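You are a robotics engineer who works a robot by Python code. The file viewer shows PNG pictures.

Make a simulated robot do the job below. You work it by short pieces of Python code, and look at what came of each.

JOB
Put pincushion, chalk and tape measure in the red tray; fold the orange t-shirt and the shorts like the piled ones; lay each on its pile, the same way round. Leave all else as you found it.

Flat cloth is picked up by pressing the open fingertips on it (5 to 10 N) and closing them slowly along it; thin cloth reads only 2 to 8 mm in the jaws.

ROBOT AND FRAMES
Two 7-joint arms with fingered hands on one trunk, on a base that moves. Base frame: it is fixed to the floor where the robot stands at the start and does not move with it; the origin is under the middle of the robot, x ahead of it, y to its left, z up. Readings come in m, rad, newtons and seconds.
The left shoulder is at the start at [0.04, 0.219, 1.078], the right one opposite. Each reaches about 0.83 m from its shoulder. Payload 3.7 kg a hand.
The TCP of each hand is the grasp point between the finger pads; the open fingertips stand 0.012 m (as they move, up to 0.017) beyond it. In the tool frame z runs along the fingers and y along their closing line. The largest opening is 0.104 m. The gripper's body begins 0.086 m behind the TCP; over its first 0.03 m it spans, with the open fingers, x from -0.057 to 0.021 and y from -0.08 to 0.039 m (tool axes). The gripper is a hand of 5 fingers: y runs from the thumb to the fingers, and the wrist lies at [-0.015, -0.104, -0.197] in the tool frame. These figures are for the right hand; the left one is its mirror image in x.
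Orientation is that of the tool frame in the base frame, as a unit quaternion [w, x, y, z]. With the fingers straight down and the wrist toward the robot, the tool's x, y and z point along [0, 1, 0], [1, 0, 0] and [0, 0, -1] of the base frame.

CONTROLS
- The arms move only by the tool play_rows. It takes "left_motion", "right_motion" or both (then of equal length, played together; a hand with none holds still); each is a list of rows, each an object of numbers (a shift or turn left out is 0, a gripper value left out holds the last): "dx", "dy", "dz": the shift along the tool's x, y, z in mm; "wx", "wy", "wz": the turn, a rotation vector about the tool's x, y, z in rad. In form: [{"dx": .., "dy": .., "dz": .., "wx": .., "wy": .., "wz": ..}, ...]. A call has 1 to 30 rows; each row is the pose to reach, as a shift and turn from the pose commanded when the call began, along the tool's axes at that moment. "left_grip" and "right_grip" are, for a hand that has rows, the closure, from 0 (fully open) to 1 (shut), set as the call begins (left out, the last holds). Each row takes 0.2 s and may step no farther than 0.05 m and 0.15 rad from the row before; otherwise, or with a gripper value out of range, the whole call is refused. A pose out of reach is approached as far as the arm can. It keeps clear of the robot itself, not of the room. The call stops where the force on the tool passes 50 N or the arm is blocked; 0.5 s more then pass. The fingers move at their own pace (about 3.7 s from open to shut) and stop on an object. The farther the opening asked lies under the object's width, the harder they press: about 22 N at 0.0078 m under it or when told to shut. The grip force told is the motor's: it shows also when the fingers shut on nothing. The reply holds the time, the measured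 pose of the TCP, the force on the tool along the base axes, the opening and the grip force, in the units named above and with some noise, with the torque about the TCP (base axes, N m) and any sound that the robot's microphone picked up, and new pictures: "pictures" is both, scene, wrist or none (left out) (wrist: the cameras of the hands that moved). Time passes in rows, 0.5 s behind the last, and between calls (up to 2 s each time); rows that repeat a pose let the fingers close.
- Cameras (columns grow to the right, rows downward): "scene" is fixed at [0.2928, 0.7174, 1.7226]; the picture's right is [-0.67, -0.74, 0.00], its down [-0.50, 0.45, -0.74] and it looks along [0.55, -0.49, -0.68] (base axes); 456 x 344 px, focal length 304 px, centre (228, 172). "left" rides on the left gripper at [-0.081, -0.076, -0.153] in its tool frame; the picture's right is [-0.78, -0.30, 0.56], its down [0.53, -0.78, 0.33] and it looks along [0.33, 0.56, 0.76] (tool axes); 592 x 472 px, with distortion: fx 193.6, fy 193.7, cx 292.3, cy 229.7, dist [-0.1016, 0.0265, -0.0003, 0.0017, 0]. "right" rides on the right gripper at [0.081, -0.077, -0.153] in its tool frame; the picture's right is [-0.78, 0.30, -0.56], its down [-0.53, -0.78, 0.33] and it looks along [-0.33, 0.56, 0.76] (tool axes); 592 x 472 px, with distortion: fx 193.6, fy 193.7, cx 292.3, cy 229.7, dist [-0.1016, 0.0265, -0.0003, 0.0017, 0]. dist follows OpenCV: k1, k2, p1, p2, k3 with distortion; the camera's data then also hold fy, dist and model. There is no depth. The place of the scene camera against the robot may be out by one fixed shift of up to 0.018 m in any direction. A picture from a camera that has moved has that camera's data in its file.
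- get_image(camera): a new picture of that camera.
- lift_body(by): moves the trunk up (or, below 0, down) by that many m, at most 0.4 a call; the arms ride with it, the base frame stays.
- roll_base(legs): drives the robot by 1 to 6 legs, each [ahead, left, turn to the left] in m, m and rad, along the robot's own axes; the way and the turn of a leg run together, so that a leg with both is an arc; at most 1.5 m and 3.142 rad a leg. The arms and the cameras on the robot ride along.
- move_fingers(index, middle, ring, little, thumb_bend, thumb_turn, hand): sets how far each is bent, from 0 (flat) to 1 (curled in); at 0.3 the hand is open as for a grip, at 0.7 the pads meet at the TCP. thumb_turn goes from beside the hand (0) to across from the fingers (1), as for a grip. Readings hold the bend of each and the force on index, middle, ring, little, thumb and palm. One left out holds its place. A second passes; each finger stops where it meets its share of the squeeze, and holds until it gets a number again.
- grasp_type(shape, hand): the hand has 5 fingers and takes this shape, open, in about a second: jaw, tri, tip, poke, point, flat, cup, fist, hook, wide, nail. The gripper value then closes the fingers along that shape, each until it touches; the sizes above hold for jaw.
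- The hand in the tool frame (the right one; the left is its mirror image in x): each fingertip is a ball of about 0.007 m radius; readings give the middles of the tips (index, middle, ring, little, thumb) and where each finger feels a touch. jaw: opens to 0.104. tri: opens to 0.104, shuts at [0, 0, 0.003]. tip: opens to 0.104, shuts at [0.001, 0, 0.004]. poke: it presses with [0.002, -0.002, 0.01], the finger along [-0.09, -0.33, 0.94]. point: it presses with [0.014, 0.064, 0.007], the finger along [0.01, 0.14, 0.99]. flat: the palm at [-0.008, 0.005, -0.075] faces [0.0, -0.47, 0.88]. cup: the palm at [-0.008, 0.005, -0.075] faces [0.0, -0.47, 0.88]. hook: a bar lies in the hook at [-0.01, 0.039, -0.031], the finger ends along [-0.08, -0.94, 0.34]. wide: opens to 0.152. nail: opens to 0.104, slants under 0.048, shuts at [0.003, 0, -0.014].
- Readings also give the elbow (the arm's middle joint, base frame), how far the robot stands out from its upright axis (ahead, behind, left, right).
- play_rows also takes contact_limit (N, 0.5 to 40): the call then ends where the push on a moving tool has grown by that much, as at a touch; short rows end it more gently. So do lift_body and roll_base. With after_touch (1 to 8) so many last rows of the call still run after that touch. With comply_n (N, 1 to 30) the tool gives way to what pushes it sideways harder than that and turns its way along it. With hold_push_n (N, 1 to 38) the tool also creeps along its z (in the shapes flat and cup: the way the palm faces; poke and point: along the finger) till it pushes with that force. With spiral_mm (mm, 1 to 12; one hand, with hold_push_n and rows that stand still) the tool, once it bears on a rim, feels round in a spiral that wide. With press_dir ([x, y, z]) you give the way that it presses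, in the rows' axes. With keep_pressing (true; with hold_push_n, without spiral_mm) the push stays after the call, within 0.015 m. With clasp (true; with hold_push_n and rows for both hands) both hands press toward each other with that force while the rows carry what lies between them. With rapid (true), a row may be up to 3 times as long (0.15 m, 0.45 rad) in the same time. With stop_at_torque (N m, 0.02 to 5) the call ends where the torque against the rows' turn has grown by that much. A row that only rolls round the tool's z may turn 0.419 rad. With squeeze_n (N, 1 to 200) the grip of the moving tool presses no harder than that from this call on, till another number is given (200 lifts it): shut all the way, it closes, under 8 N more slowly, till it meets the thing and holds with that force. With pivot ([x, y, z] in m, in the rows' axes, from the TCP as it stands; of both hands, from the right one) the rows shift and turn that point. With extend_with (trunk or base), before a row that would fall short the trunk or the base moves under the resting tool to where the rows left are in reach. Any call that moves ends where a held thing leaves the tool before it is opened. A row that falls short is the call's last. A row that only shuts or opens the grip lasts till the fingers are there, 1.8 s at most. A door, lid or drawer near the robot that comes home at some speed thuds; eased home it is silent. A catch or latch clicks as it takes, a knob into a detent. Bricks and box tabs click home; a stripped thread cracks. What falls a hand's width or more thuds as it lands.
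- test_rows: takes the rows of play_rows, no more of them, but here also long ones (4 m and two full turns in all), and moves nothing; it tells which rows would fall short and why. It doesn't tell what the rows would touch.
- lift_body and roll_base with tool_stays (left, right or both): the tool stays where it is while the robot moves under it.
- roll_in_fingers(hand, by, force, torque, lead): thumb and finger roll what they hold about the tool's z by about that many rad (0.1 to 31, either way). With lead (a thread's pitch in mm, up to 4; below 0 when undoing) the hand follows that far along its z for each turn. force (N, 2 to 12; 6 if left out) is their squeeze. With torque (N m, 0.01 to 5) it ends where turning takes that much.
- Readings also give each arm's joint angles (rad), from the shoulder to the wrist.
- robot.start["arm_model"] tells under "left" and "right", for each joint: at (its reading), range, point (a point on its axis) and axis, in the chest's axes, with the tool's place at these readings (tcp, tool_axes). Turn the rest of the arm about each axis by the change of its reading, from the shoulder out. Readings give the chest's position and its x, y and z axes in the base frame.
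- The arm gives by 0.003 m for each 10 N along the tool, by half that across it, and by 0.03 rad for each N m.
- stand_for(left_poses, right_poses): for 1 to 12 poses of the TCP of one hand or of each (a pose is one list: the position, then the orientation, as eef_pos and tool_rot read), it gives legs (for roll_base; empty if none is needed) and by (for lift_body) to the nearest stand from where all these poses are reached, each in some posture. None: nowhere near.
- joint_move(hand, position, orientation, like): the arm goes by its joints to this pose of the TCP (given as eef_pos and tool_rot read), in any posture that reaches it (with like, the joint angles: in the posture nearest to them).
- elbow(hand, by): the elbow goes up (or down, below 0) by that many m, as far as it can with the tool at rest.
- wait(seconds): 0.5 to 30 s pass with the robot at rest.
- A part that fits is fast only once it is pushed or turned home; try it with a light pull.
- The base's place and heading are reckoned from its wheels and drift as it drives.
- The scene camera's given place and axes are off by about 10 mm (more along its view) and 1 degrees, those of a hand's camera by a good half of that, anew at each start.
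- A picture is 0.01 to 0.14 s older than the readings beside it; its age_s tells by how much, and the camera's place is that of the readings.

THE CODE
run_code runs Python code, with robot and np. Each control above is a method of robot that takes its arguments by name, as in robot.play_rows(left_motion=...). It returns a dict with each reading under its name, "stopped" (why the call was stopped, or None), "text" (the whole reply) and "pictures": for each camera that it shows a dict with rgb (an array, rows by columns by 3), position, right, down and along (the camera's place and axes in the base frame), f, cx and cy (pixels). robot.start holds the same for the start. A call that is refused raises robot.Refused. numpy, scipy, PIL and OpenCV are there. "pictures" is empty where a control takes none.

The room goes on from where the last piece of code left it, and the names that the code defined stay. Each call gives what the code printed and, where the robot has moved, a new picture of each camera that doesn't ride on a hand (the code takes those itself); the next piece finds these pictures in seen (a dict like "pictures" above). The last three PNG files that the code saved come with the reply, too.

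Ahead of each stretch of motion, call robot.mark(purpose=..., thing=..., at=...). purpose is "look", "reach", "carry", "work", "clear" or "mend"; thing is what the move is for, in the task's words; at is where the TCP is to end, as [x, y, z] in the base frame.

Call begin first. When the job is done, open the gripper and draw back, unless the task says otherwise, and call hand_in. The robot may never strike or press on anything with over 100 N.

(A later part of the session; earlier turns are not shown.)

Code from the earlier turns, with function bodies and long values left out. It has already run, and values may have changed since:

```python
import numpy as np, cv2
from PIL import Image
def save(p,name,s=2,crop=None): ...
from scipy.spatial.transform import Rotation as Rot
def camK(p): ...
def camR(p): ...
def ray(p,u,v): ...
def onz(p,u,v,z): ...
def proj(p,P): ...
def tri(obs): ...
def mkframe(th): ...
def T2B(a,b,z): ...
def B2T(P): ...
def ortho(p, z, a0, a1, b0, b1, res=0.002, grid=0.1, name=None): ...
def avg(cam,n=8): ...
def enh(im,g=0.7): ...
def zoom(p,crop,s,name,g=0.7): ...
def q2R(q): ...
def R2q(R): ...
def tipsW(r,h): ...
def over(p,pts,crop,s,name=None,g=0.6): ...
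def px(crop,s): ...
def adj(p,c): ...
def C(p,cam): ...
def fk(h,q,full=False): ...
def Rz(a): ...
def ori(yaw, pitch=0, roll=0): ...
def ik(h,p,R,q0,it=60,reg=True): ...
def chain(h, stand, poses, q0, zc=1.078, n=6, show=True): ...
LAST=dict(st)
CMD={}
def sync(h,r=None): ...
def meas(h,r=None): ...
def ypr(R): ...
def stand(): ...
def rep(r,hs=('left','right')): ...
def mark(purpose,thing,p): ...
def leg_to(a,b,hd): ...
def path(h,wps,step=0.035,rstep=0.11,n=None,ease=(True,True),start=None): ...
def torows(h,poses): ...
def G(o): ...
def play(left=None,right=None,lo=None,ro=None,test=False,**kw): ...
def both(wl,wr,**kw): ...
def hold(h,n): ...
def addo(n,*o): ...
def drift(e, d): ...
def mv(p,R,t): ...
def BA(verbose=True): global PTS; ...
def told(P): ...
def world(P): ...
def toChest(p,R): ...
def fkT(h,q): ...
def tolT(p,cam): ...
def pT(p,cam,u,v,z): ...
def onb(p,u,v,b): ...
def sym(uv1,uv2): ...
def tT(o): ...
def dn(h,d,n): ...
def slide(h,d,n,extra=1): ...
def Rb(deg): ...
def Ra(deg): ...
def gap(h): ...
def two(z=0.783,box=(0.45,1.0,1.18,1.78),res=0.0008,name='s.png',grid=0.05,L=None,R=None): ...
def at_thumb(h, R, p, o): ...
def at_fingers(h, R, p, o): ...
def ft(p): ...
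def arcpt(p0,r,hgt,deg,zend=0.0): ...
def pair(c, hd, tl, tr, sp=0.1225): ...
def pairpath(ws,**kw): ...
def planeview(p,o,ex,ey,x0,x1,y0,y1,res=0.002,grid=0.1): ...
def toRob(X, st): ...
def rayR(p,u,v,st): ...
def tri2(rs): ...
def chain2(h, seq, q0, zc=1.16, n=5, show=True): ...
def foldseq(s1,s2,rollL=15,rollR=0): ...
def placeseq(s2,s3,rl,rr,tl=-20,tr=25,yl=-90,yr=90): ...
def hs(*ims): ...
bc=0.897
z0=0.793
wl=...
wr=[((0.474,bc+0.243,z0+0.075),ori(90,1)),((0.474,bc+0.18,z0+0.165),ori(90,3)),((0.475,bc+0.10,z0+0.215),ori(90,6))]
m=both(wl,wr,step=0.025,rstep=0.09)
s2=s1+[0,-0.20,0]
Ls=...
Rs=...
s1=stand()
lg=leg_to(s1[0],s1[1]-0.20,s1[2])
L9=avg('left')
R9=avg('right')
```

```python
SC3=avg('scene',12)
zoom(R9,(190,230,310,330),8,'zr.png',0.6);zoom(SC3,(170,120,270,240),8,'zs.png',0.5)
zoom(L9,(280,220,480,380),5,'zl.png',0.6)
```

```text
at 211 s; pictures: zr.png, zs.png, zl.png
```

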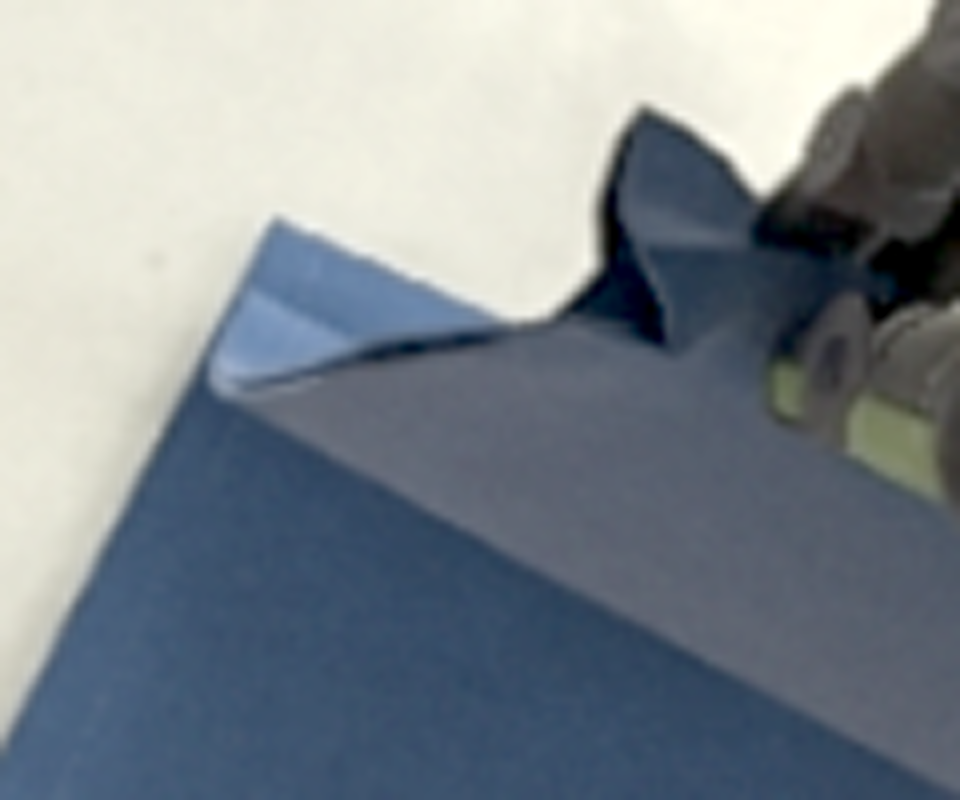

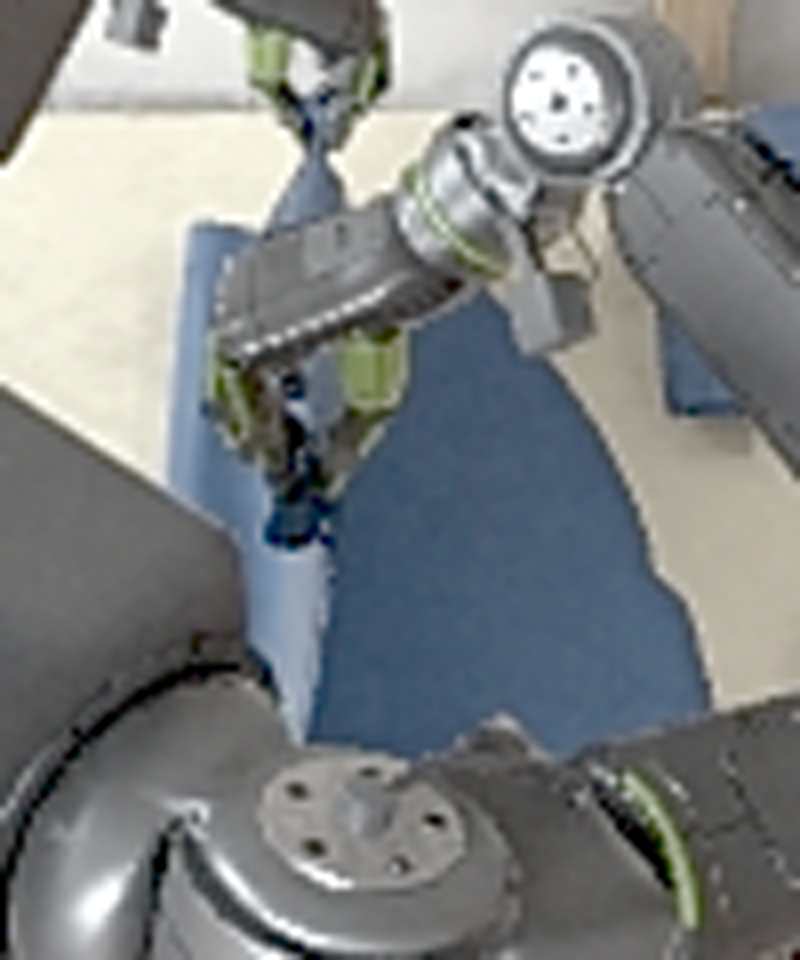

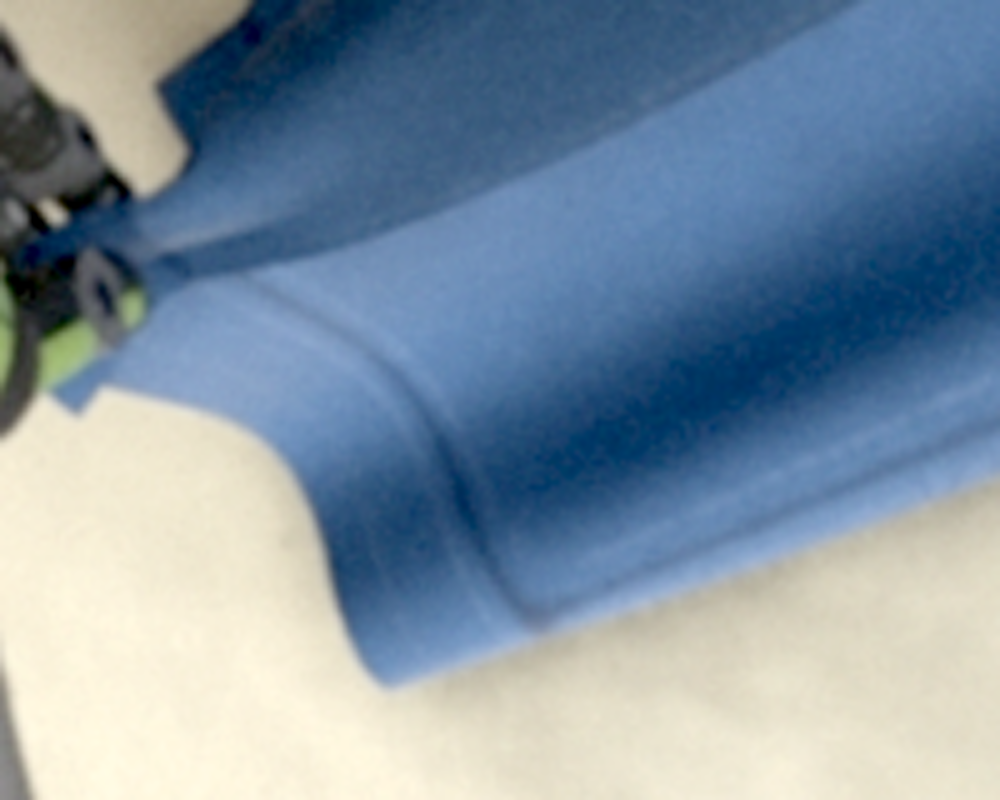

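```python
wl=[((0.888,0.775,0.862),ori(-90,-8,12)),((0.888,0.757,0.828),ori(-90,-16,12)),((0.888,0.748,0.806),ori(-90,-22,11))]
wr=[((0.475,0.735,0.940),ori(90,13)),((0.475,0.675,0.865),ori(90,20)),((0.475,0.634,0.808),ori(90,25))]
m=both(wl,wr,step=0.024,rstep=0.09)
print(len(m['left']),[round(float(np.linalg.norm(a[0]-b[0])),4) for a,b in zip(m['left'],m['right'])])
t=play(**m,test=True)
if t['text'].startswith('every row'):
    r=play(**m)
    print(gap('left'),gap('right'))
    L9=avg('left');R9=avg('right')
    save(L9,'l.png',2);save(R9,'r.png',2)
    two(0.783,(0.38,1.0,0.45,1.0),0.0009)
```

```text
13 [0.4252, 0.4242, 0.4231, 0.4223, 0.4217, 0.4213, 0.4214, 0.4218, 0.4226, 0.4239, 0.4257, 0.4275, 0.4284]
TEST every row is in reach
left fingertips at the last pose, as now bent (base frame): [[1.154, -0.039, 0.798], [1.167, -0.05, 0.803], [1.18, -0.058, 0.81], [1.184, -0.072, 0.824], [1.167, -0.031, 0.807]]
right fingertips at the last pose, as now bent (base frame): [[0.775, 0.159, 0.805], [0.79, 0.149, 0.806], [0.798, 0.135, 0.807], [0.806, 0.121, 0.819], [0.773, 0.144, 0.8]]
t 214.4 stopped: None stand [  0.235   0.954 -41.938] chest z 1.161
  left [0.8878 0.7472 0.8063] ypr [-90.  -22.1  11.4] F [-1.2 -0.6  0.3] open 0.0 gf 21.7 ff [0.0, 0.0, 0.0, 0.0, 0.0, 0.0] q [ 1.27  0.52 -1.4   0.87  1.35 -1.1  -0.6 ]
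  right [0.4752 0.633  0.8083] ypr [89.9 24.9 -0.2] F [1.1 0.2 1.2] open 0.0 gf 22.0 ff [0.0, 0.0, 0.0, 0.1, 0.0, 0.0] q [ 0.88  0.46 -1.04  1.18  2.01 -1.66 -1.73]
  NOTE ["left joints allow a turn about the tool's z of: [0.349, -2.094]", "right joints allow a turn about the tool's z of: [4.189, -1.571]"]
(array([0.0164, 0.0193]), array([-0.0011, -0.0088,  0.0036])) (array([0.0158, 0.0165]), array([-0.0034, -0.0106,  0.0028]))
at 215 s; pictures: scene, l.png, r.png, s.png
```

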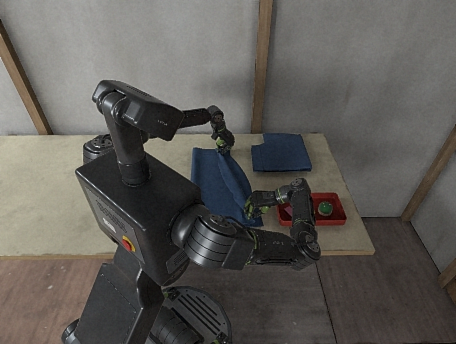

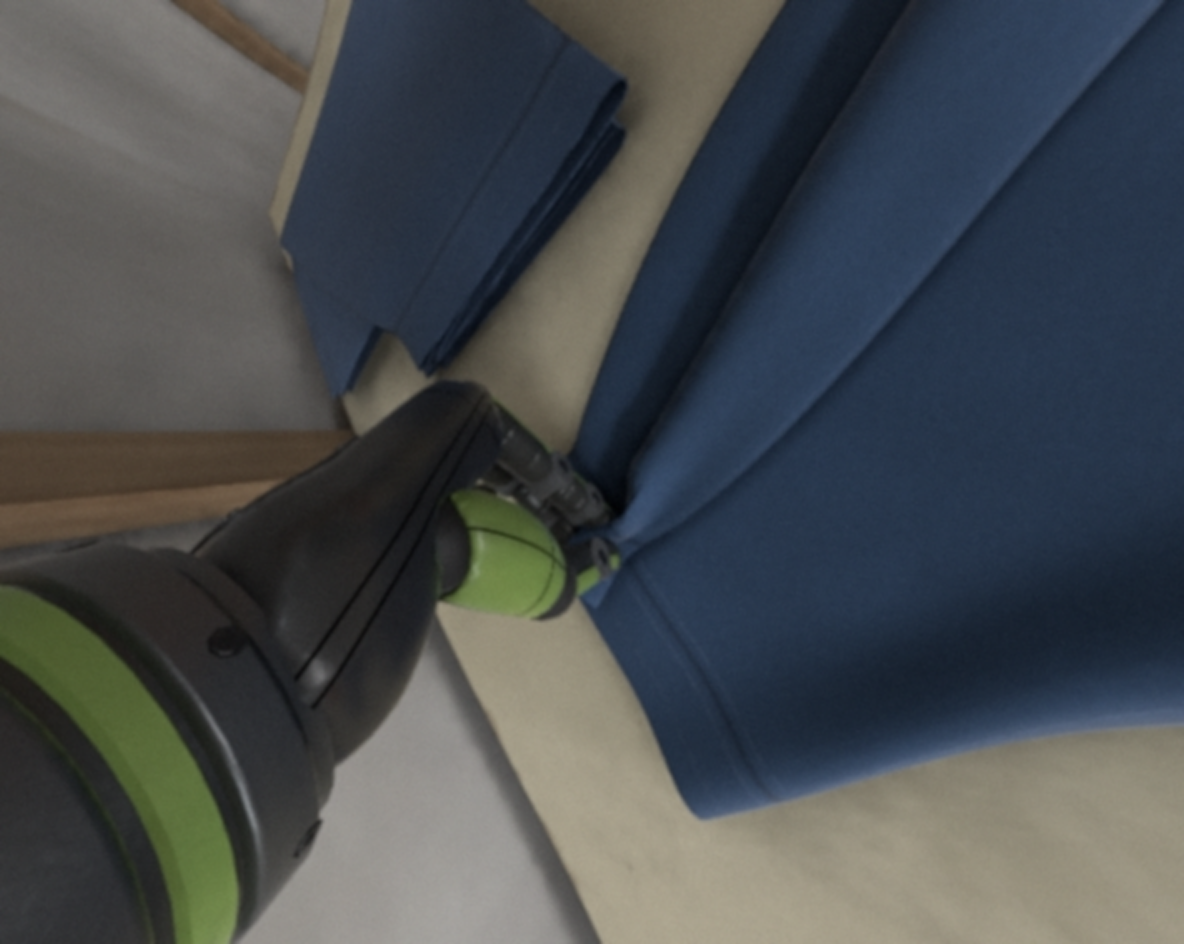

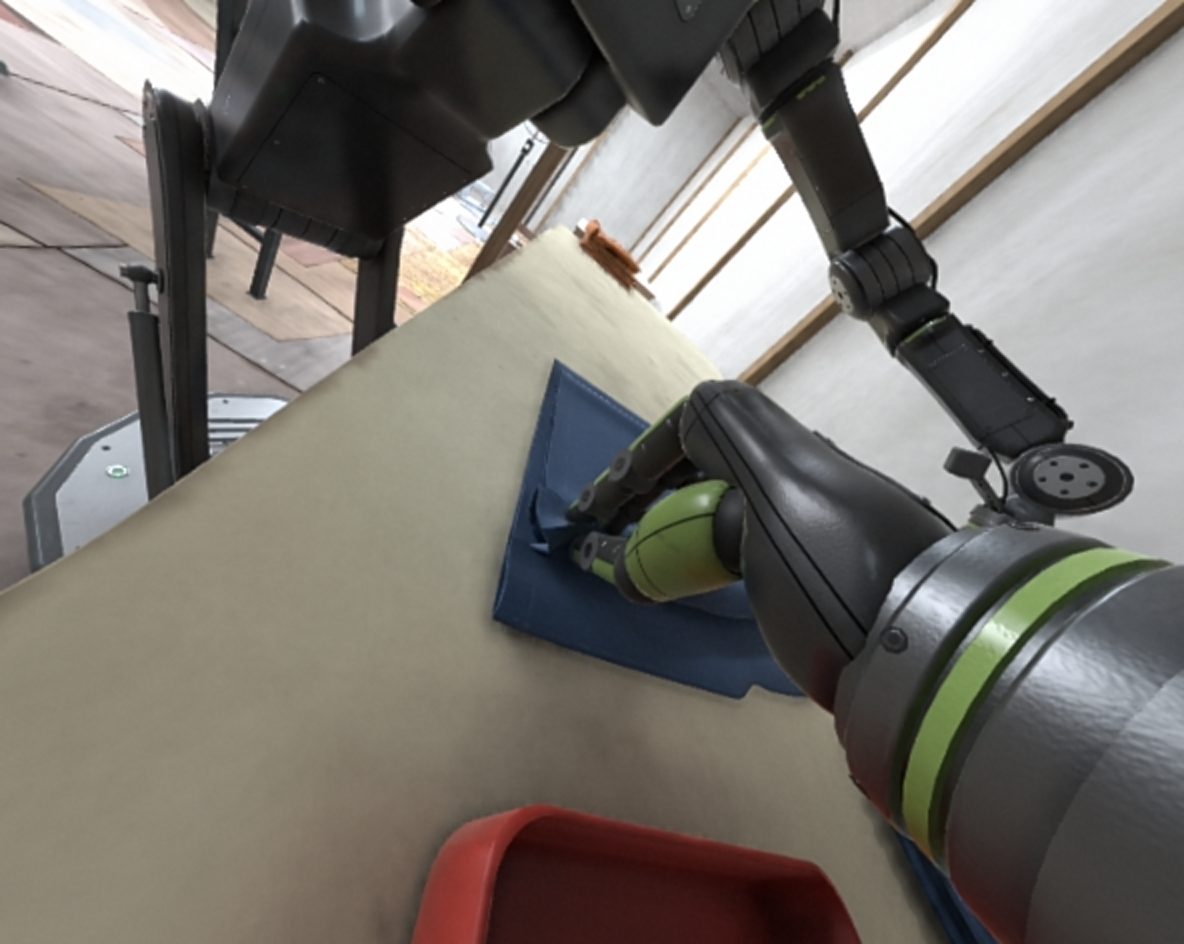

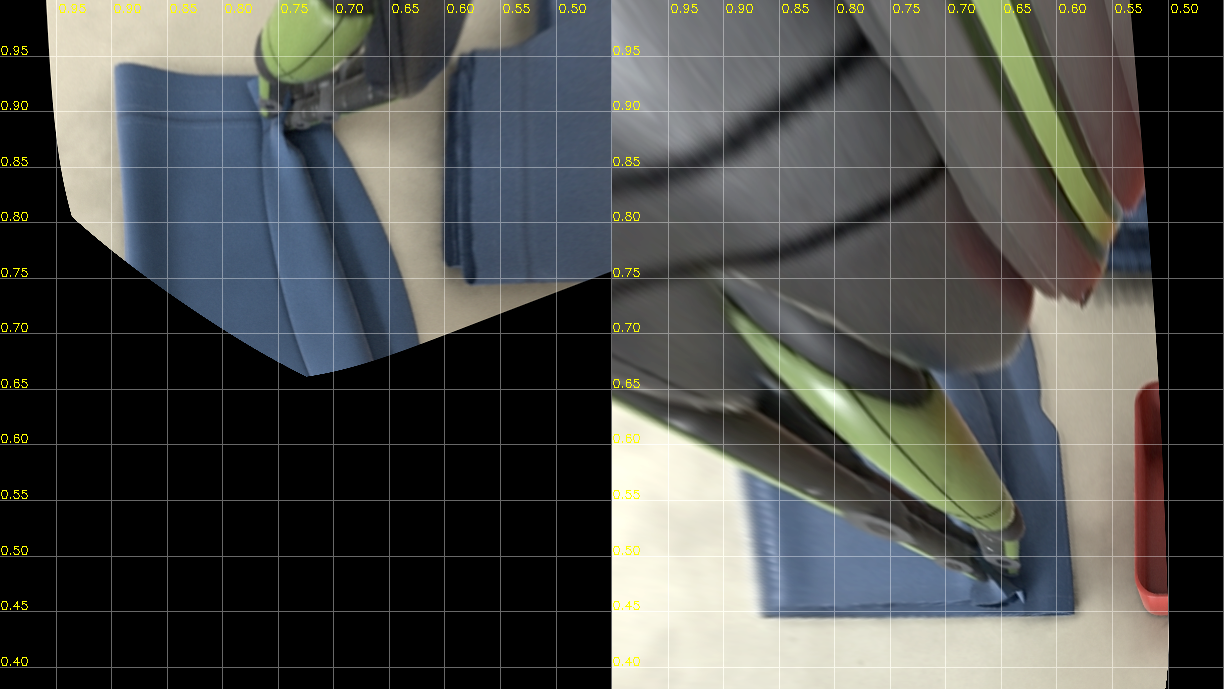

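```python
def seg(h,wps,ns):
    out=[];p0,R0_=CMD[h]
    for (p,R),n in zip(wps,ns):
        rv=Rot.from_matrix(R0_.T@R).as_rotvec();p=np.array(p,float)
        for i in range(1,n+1): out.append((p0+(p-p0)*i/n,R0_@Rot.from_rotvec(rv*i/n).as_matrix()))
        p0,R0_=p,R
    return out
ns=[2,3,4,2,3]
ml=seg('left',[((0.888,0.746,0.807),ori(-90,-19,11)),((0.888,0.733,0.808),ori(-90,-6,11)),((0.888,0.697,0.816),ori(-90,10,11)),((0.887,0.684,0.832),ori(-90,12,11)),((0.875,0.69,0.885),ori(-94,8,8))],ns)
mr=seg('right',[((0.475,0.631,0.808),ori(90,21)),((0.475,0.617,0.806),ori(90,6)),((0.475,0.578,0.809),ori(90,-10)),((0.475,0.568,0.826),ori(90,-12)),((0.48,0.575,0.885),ori(86,-8))],ns)
t=play(left=ml,right=mr,test=True)
if t['text'].startswith('every row'):
    mark('clear','shorts',(0.875,0.69,0.885))
    r=play(left=ml,right=mr,lo=0.028,ro=0.028)
    L9=avg('left');R9=avg('right')
    save(L9,'l.png',2);save(R9,'r.png',2)
    two(0.783,(0.38,1.0,0.45,1.0),0.0009)
```

```text
TEST every row is in reach
left fingertips at the last pose, as now bent (base frame): [[1.103, -0.075, 0.88], [1.117, -0.085, 0.884], [1.131, -0.093, 0.888], [1.141, -0.102, 0.903], [1.117, -0.065, 0.881]]
right fingertips at the last pose, as now bent (base frame): [[0.738, 0.112, 0.881], [0.752, 0.099, 0.88], [0.76, 0.086, 0.884], [0.773, 0.077, 0.897], [0.735, 0.096, 0.884]]
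t 217.8 stopped: None stand [  0.235   0.954 -41.938] chest z 1.1607
  left [0.875  0.6893 0.8852] ypr [-94.2   7.9   8.1] F [ 0.1  0.1 -0.3] open 0.0288 gf 0.0 ff [0.1, 0.0, 0.1, 0.1, 0.0, 0.1] q [ 1.19  0.69 -1.16  1.09  1.63 -0.86 -0.76]
  right [0.4798 0.5739 0.8853] ypr [85.9 -8.  -0. ] F [0.2 0.5 0.4] open 0.0298 gf 0.0 ff [0.0, 0.0, 0.0, 0.0, 0.1, 0.0] q [ 1.13  0.58 -1.13  1.56  1.69 -1.63 -1.31]
  NOTE ["left joints allow a turn about the tool's z of: [0.698, -2.793]", "right joints allow a turn about the tool's z of: [2.618, -2.094]"]
at 218 s; pictures: scene, l.png, r.png, s.png
```

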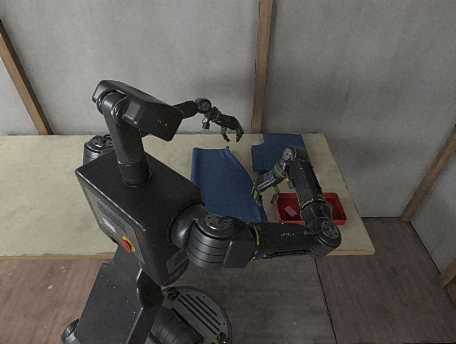

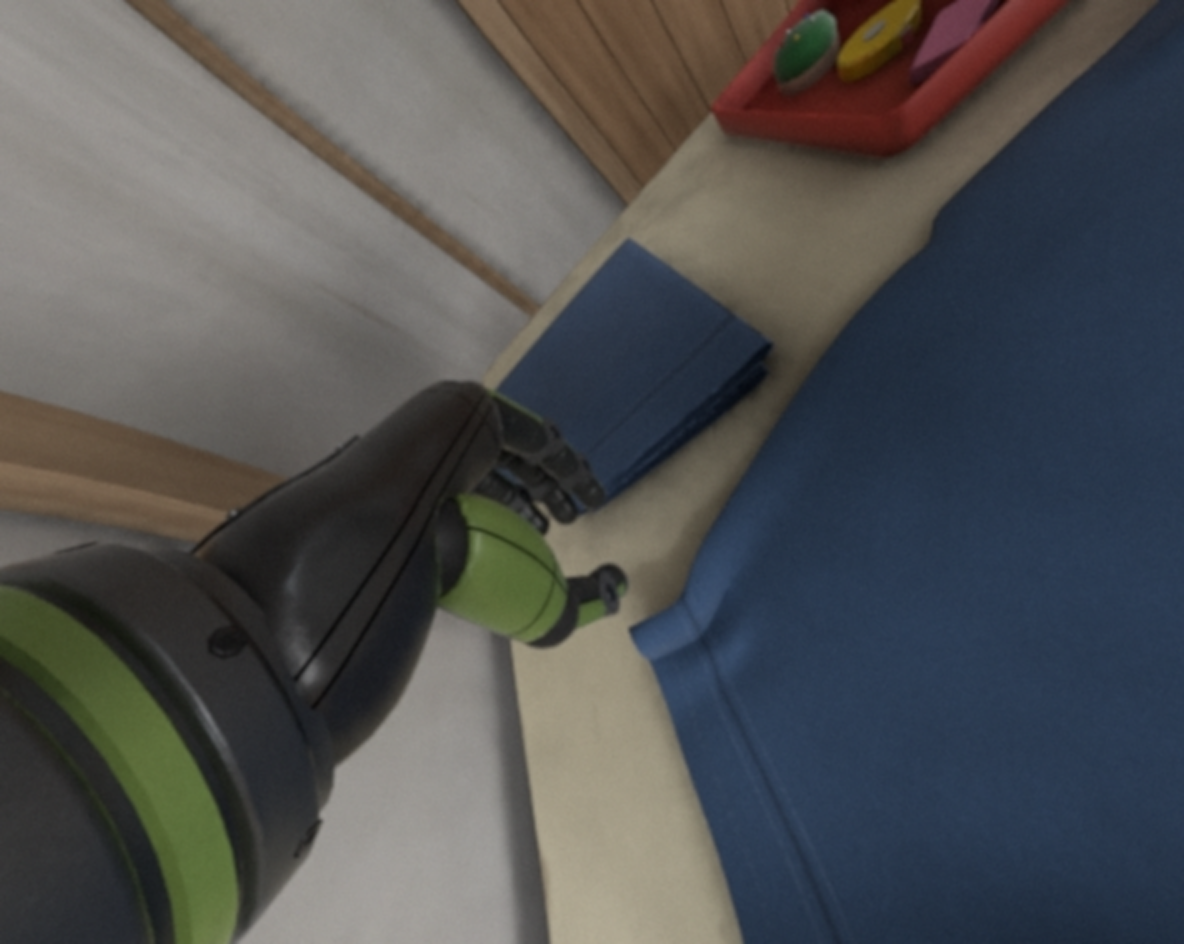

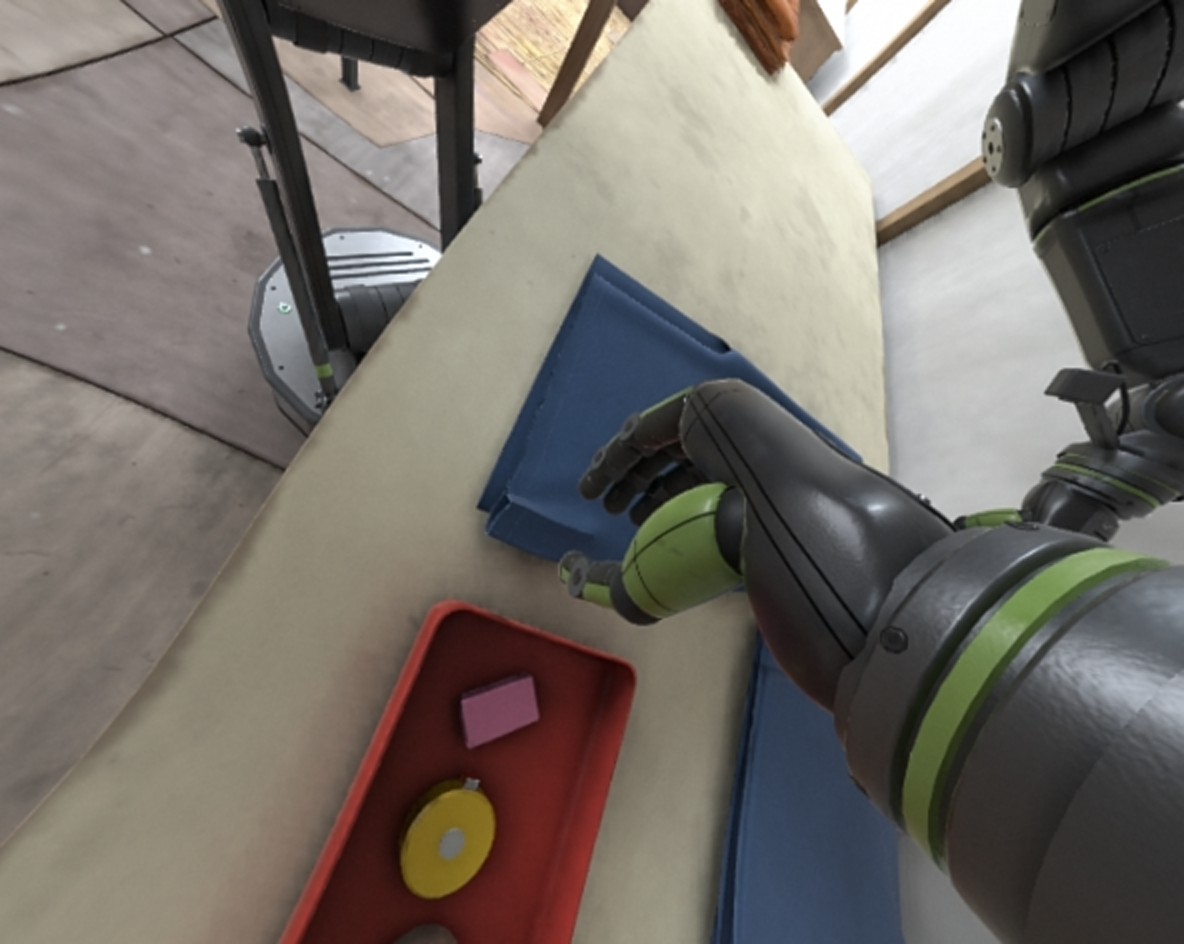

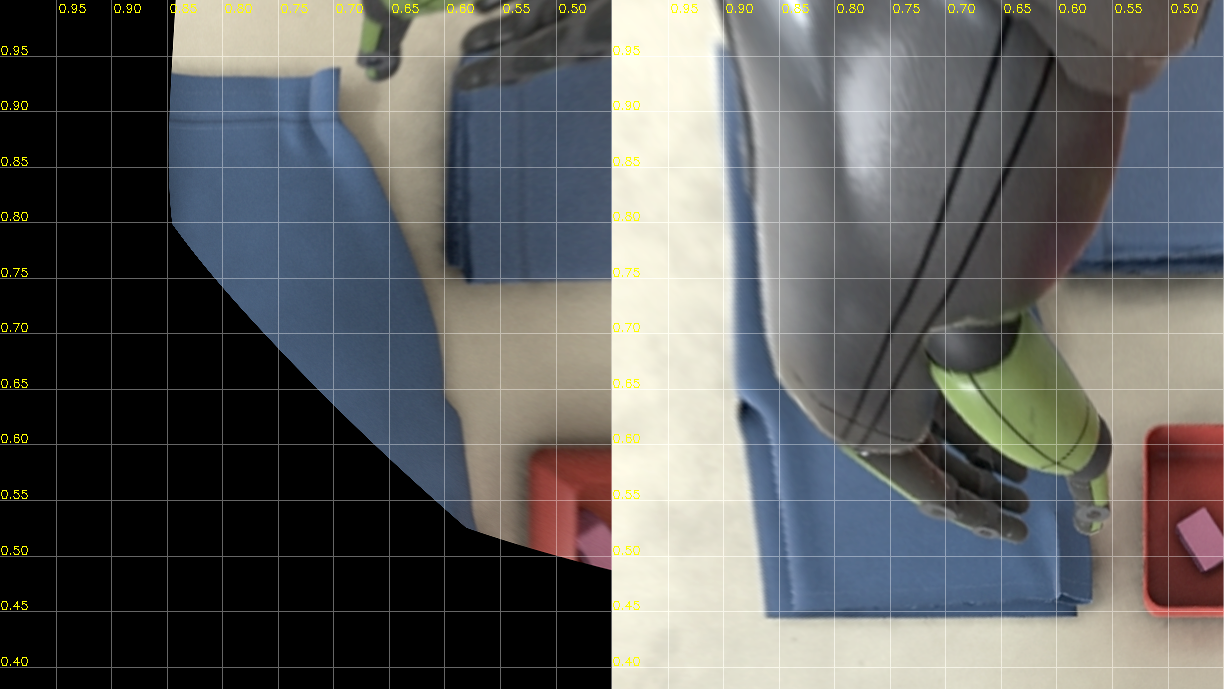

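```python
L9=avg('left',16);R9=avg('right',12);Lp1=L9;Rp1=R9
a=ortho(C(L9,'left'),0.800,0.70,1.10,0.26,0.66,res=0.0006,grid=0.05);b=ortho(C(R9,'right'),0.800,0.70,1.10,0.26,0.66,res=0.0006,grid=0.05)
Image.fromarray(enh(hs(a,b),0.55)).save('s.png')
a=ortho(C(L9,'left'),0.783,0.52,0.78,0.54,0.94,res=0.0006,grid=0.02);b=ortho(C(R9,'right'),0.783,0.52,0.78,0.54,0.94,res=0.0006,grid=0.02)
Image.fromarray(enh(hs(a,b),0.55)).save('s2.png')
PL=np.array([0.651,0.842,0.805]);PR=np.array([0.651,0.644,0.805])
m=both([((0.77,0.775,0.895),ori(-135,4,4)),(PL+[0.008,-0.005,0.045],ori(-178)),(PL,ori(-180))],[((0.56,0.605,0.895),ori(43,-4)),(PR+[-0.008,-0.003,0.045],ori(2)),(PR,ori(0))],step=0.03,rstep=0.125)
print(len(m['left']));r=play(**m,test=True)
```

```text
16
TEST every row is in reach
left fingertips at the last pose, as now bent (base frame): [[1.035, 0.208, 0.801], [1.024, 0.196, 0.801], [1.013, 0.183, 0.804], [1.001, 0.173, 0.817], [1.063, 0.175, 0.802]]
right fingertips at the last pose, as now bent (base frame): [[0.934, 0.033, 0.801], [0.923, 0.02, 0.801], [0.913, 0.008, 0.805], [0.903, -0.005, 0.817], [0.898, 0.057, 0.802]]
at 218 s; pictures: scene, s.png, s2.png
```

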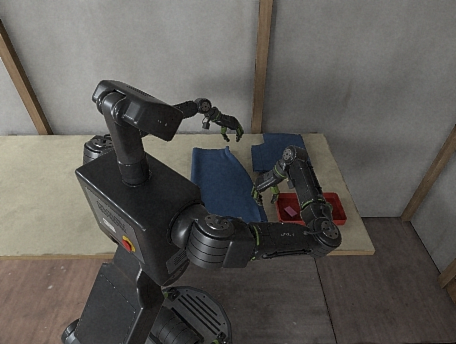

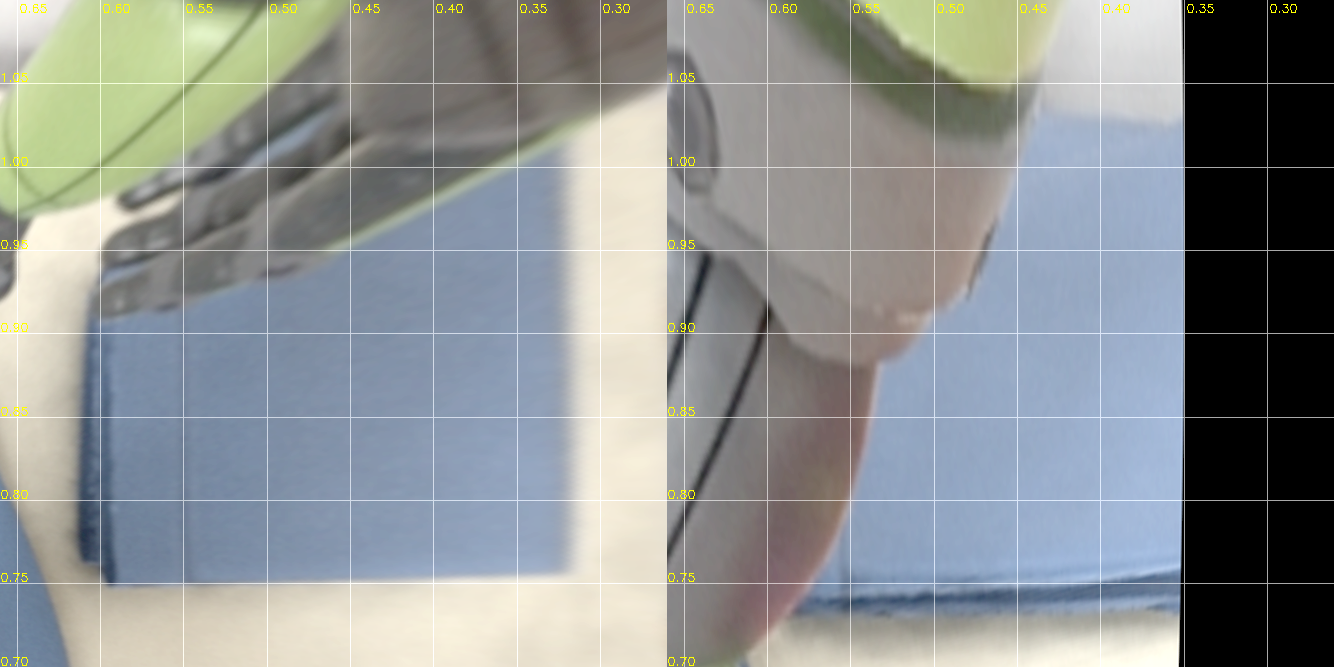

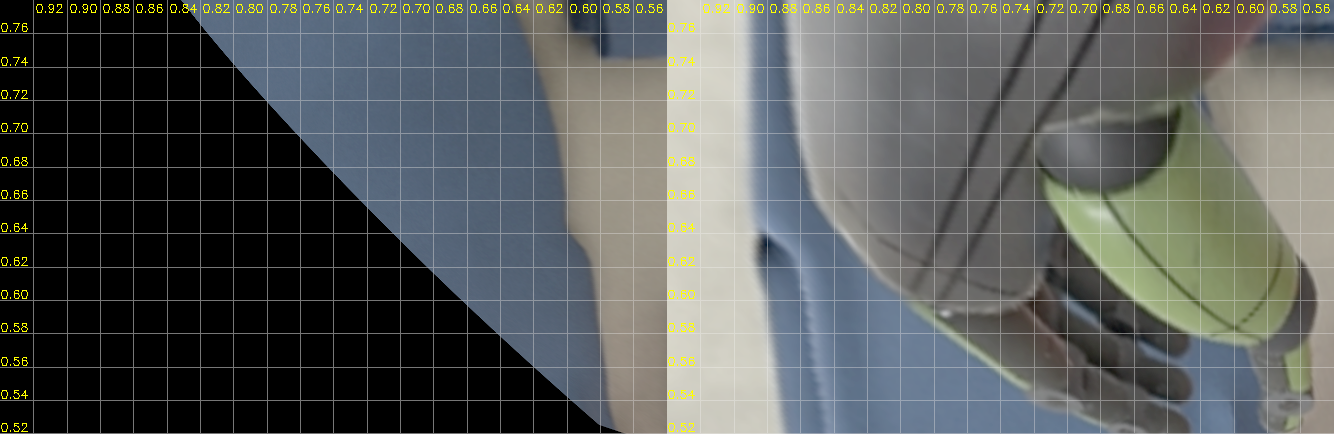

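```python
PL=np.array([0.654,0.842,0.805]);PR=np.array([0.654,0.644,0.805])
m=both([((0.77,0.775,0.895),ori(-135,4,4)),(PL+[0.008,-0.005,0.045],ori(-178)),(PL,ori(-180))],[((0.56,0.605,0.895),ori(43,-4)),(PR+[-0.008,-0.003,0.045],ori(2)),(PR,ori(0))],step=0.03,rstep=0.125)
mark('reach','shorts',PL)
r=play(**m,lo=0.062,ro=0.062)
L9=avg('left');R9=avg('right')
save(L9,'l.png',2);save(R9,'r.png',2)
two(0.783,(0.38,1.0,0.45,1.0),0.0009)
```

```text
t 221.5 stopped: None stand [  0.235   0.954 -41.938] chest z 1.1615
  left [0.6542 0.8417 0.8042] ypr [ 1.798e+02 -0.000e+00 -1.000e-01] F [ 0.   0.1 -0.1] open 0.0598 gf 0.1 ff [0.0, 0.0, 0.0, 0.0, 0.0, 0.0] q [ 1.01  0.79 -1.25  1.54  1.82 -1.57 -1.74]
  right [0.654  0.6439 0.805 ] ypr [0.2 0.3 0.2] F [-0.1  0.1  0.4] open 0.0598 gf 0.1 ff [0.0, 0.0, 0.0, 0.0, 0.1, 0.0] q [ 0.96  0.26 -1.23  1.47  0.73 -1.04  0.4 ]
  NOTE ["left joints allow a turn about the tool's z of: [1.92, -3.142]", "right joints allow a turn about the tool's z of: [1.745, -1.396]"]
at 222 s; pictures: scene, l.png, r.png, s.png
```

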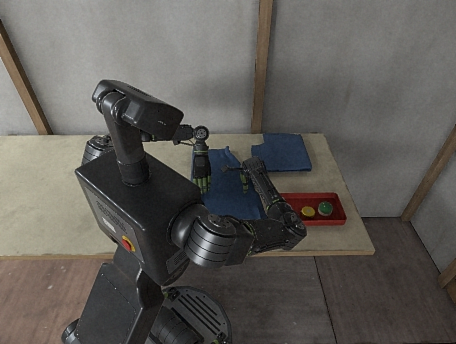

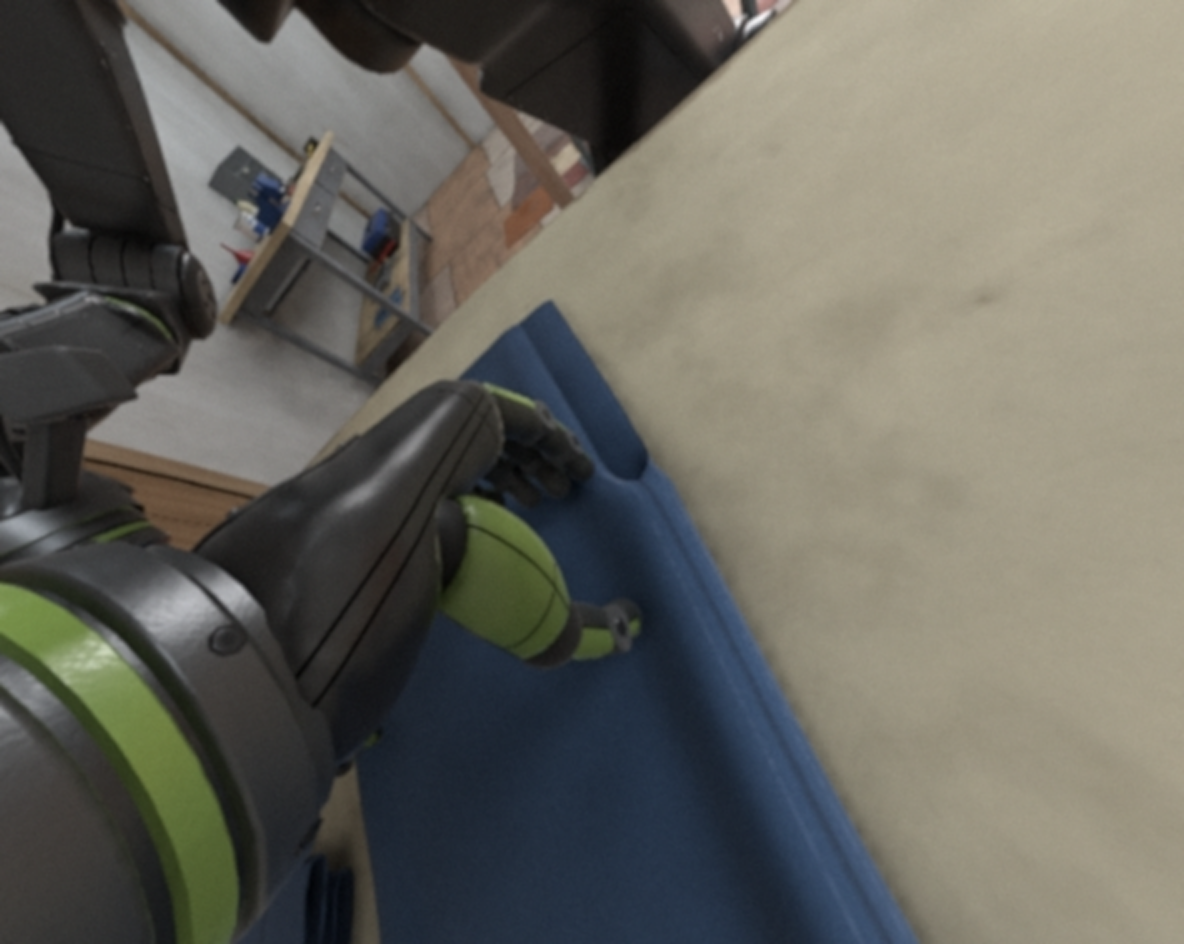

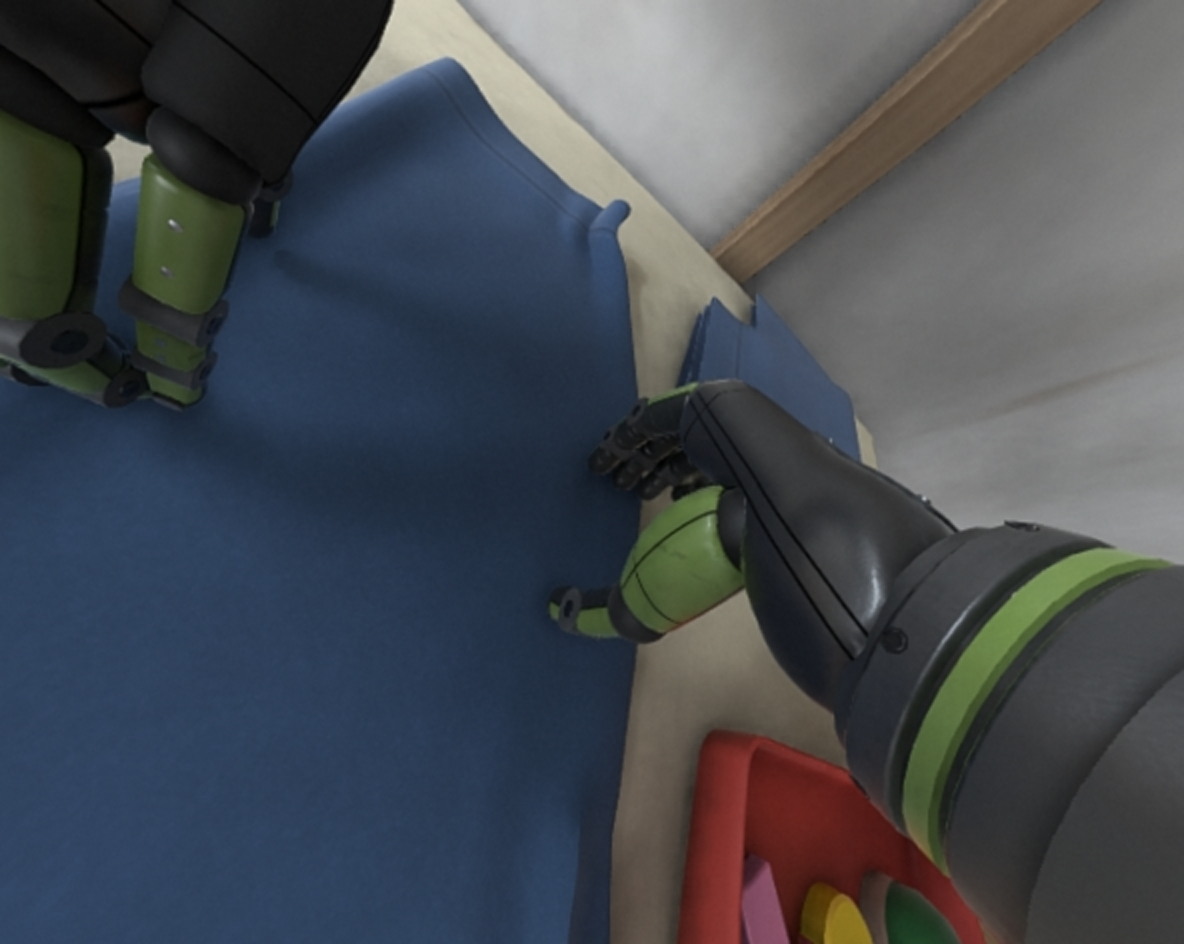

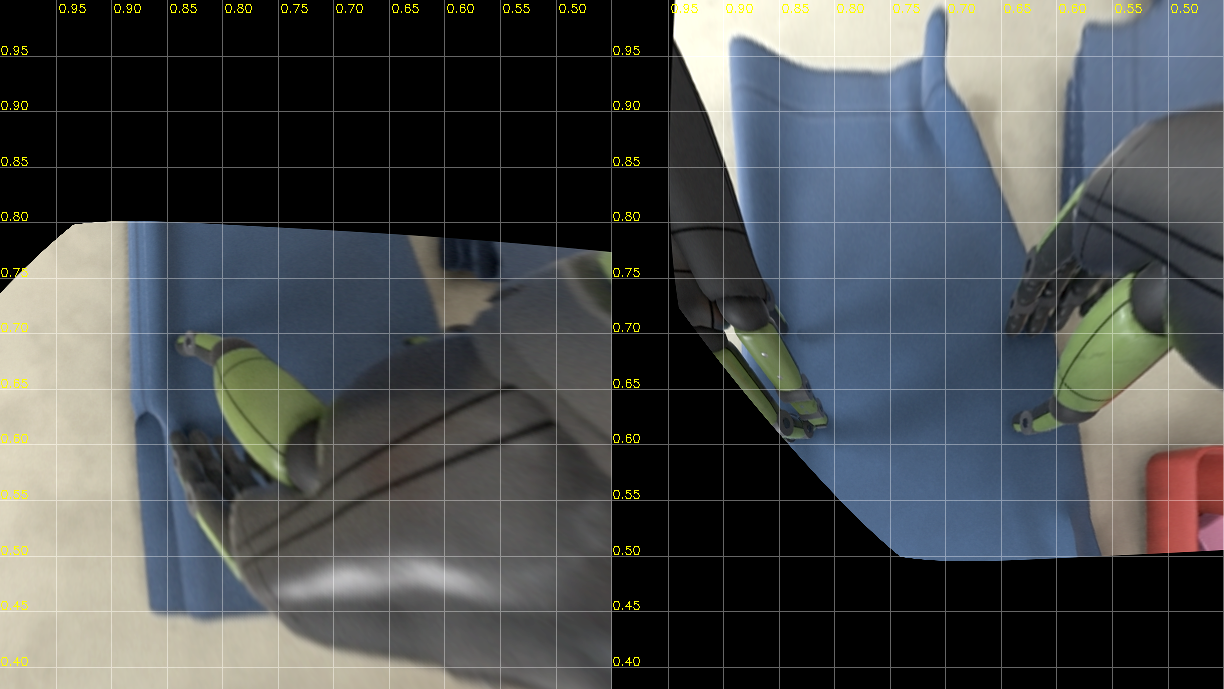

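```python
mark('work','shorts',(0.654,0.842,0.795))
r=play(left=dn('left',0.009,3)+[dn('left',0.009,3)[-1]]*3,right=dn('right',0.008,3)+[dn('right',0.008,3)[-1]]*3,hold_push_n=8.5)
print(gap('left'),gap('right'))
```

```text
t 223.2 stopped: None stand [  0.235   0.954 -41.938] chest z 1.1615
  left [0.6533 0.8416 0.7939] ypr [179.9  -0.    0. ] F [-0.2  1.6  9.1] open 0.063 gf 0.0 ff [0.1, 0.0, 0.1, 0.0, 0.0, 0.1] q [ 0.99  0.78 -1.25  1.52  1.81 -1.55 -1.76]
  right [0.6545 0.6438 0.7945] ypr [0.2 0.6 0.1] F [-1.1 -0.   9.2] open 0.0632 gf 6.3 ff [0.0, 0.0, 0.0, 0.0, 0.1, 0.1] q [ 0.95  0.25 -1.23  1.44  0.72 -1.02  0.39]
  NOTE ["left joints allow a turn about the tool's z of: [1.745, -3.142]", "right joints allow a turn about the tool's z of: [1.745, -1.396]"]
  resync left off 0.0023 0.002
  resync right off 0.0026 0.010
(array([0.0768, 0.0775]), array([ 0.0001, -0.0387,  0.0029])) (array([0.0759, 0.0788]), array([ 0.0002, -0.0392,  0.0029]))
at 223 s; pictures: scene
```

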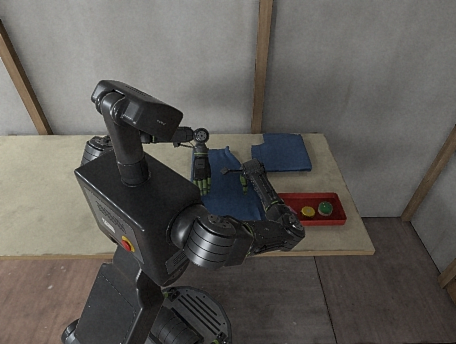

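```python
r=play(left=hold('left',13),right=hold('right',13),lo=0,ro=0,hold_push_n=8.5)
print(gap('left'),gap('right'))
L9=avg('left');R9=avg('right')
save(L9,'l.png',2);save(R9,'r.png',2)
two(0.783,(0.38,1.0,0.45,1.0),0.0009)
```

```text
t 228.8 stopped: None stand [  0.235   0.954 -41.938] chest z 1.1616
  left [0.6526 0.8402 0.7957] ypr [179.8  -0.    0.3] F [-1.5 -1.2  8.5] open 0.0 gf 21.6 ff [0.1, 0.0, 0.0, 0.1, 0.1, 0.0] q [ 0.99  0.78 -1.25  1.53  1.81 -1.55 -1.75]
  right [0.656  0.6446 0.7948] ypr [0.2 1.  0.2] F [1.1 0.2 8.6] open 0.0124 gf 21.7 ff [0.0, 0.0, 0.0, 0.0, 0.0, 0.1] q [ 0.94  0.25 -1.23  1.44  0.72 -1.01  0.39]
  NOTE ["left joints allow a turn about the tool's z of: [1.745, -3.142]", "right joints allow a turn about the tool's z of: [1.745, -1.396]"]
  resync left off 0.0024 0.005
  resync right off 0.0017 0.007
(array([0.018 , 0.0218]), array([ 0.0001, -0.0153,  0.003 ])) (array([0.0197, 0.0235]), array([ 0.0032, -0.0048, -0.0011]))
at 229 s; pictures: scene, l.png, r.png, s.png
```

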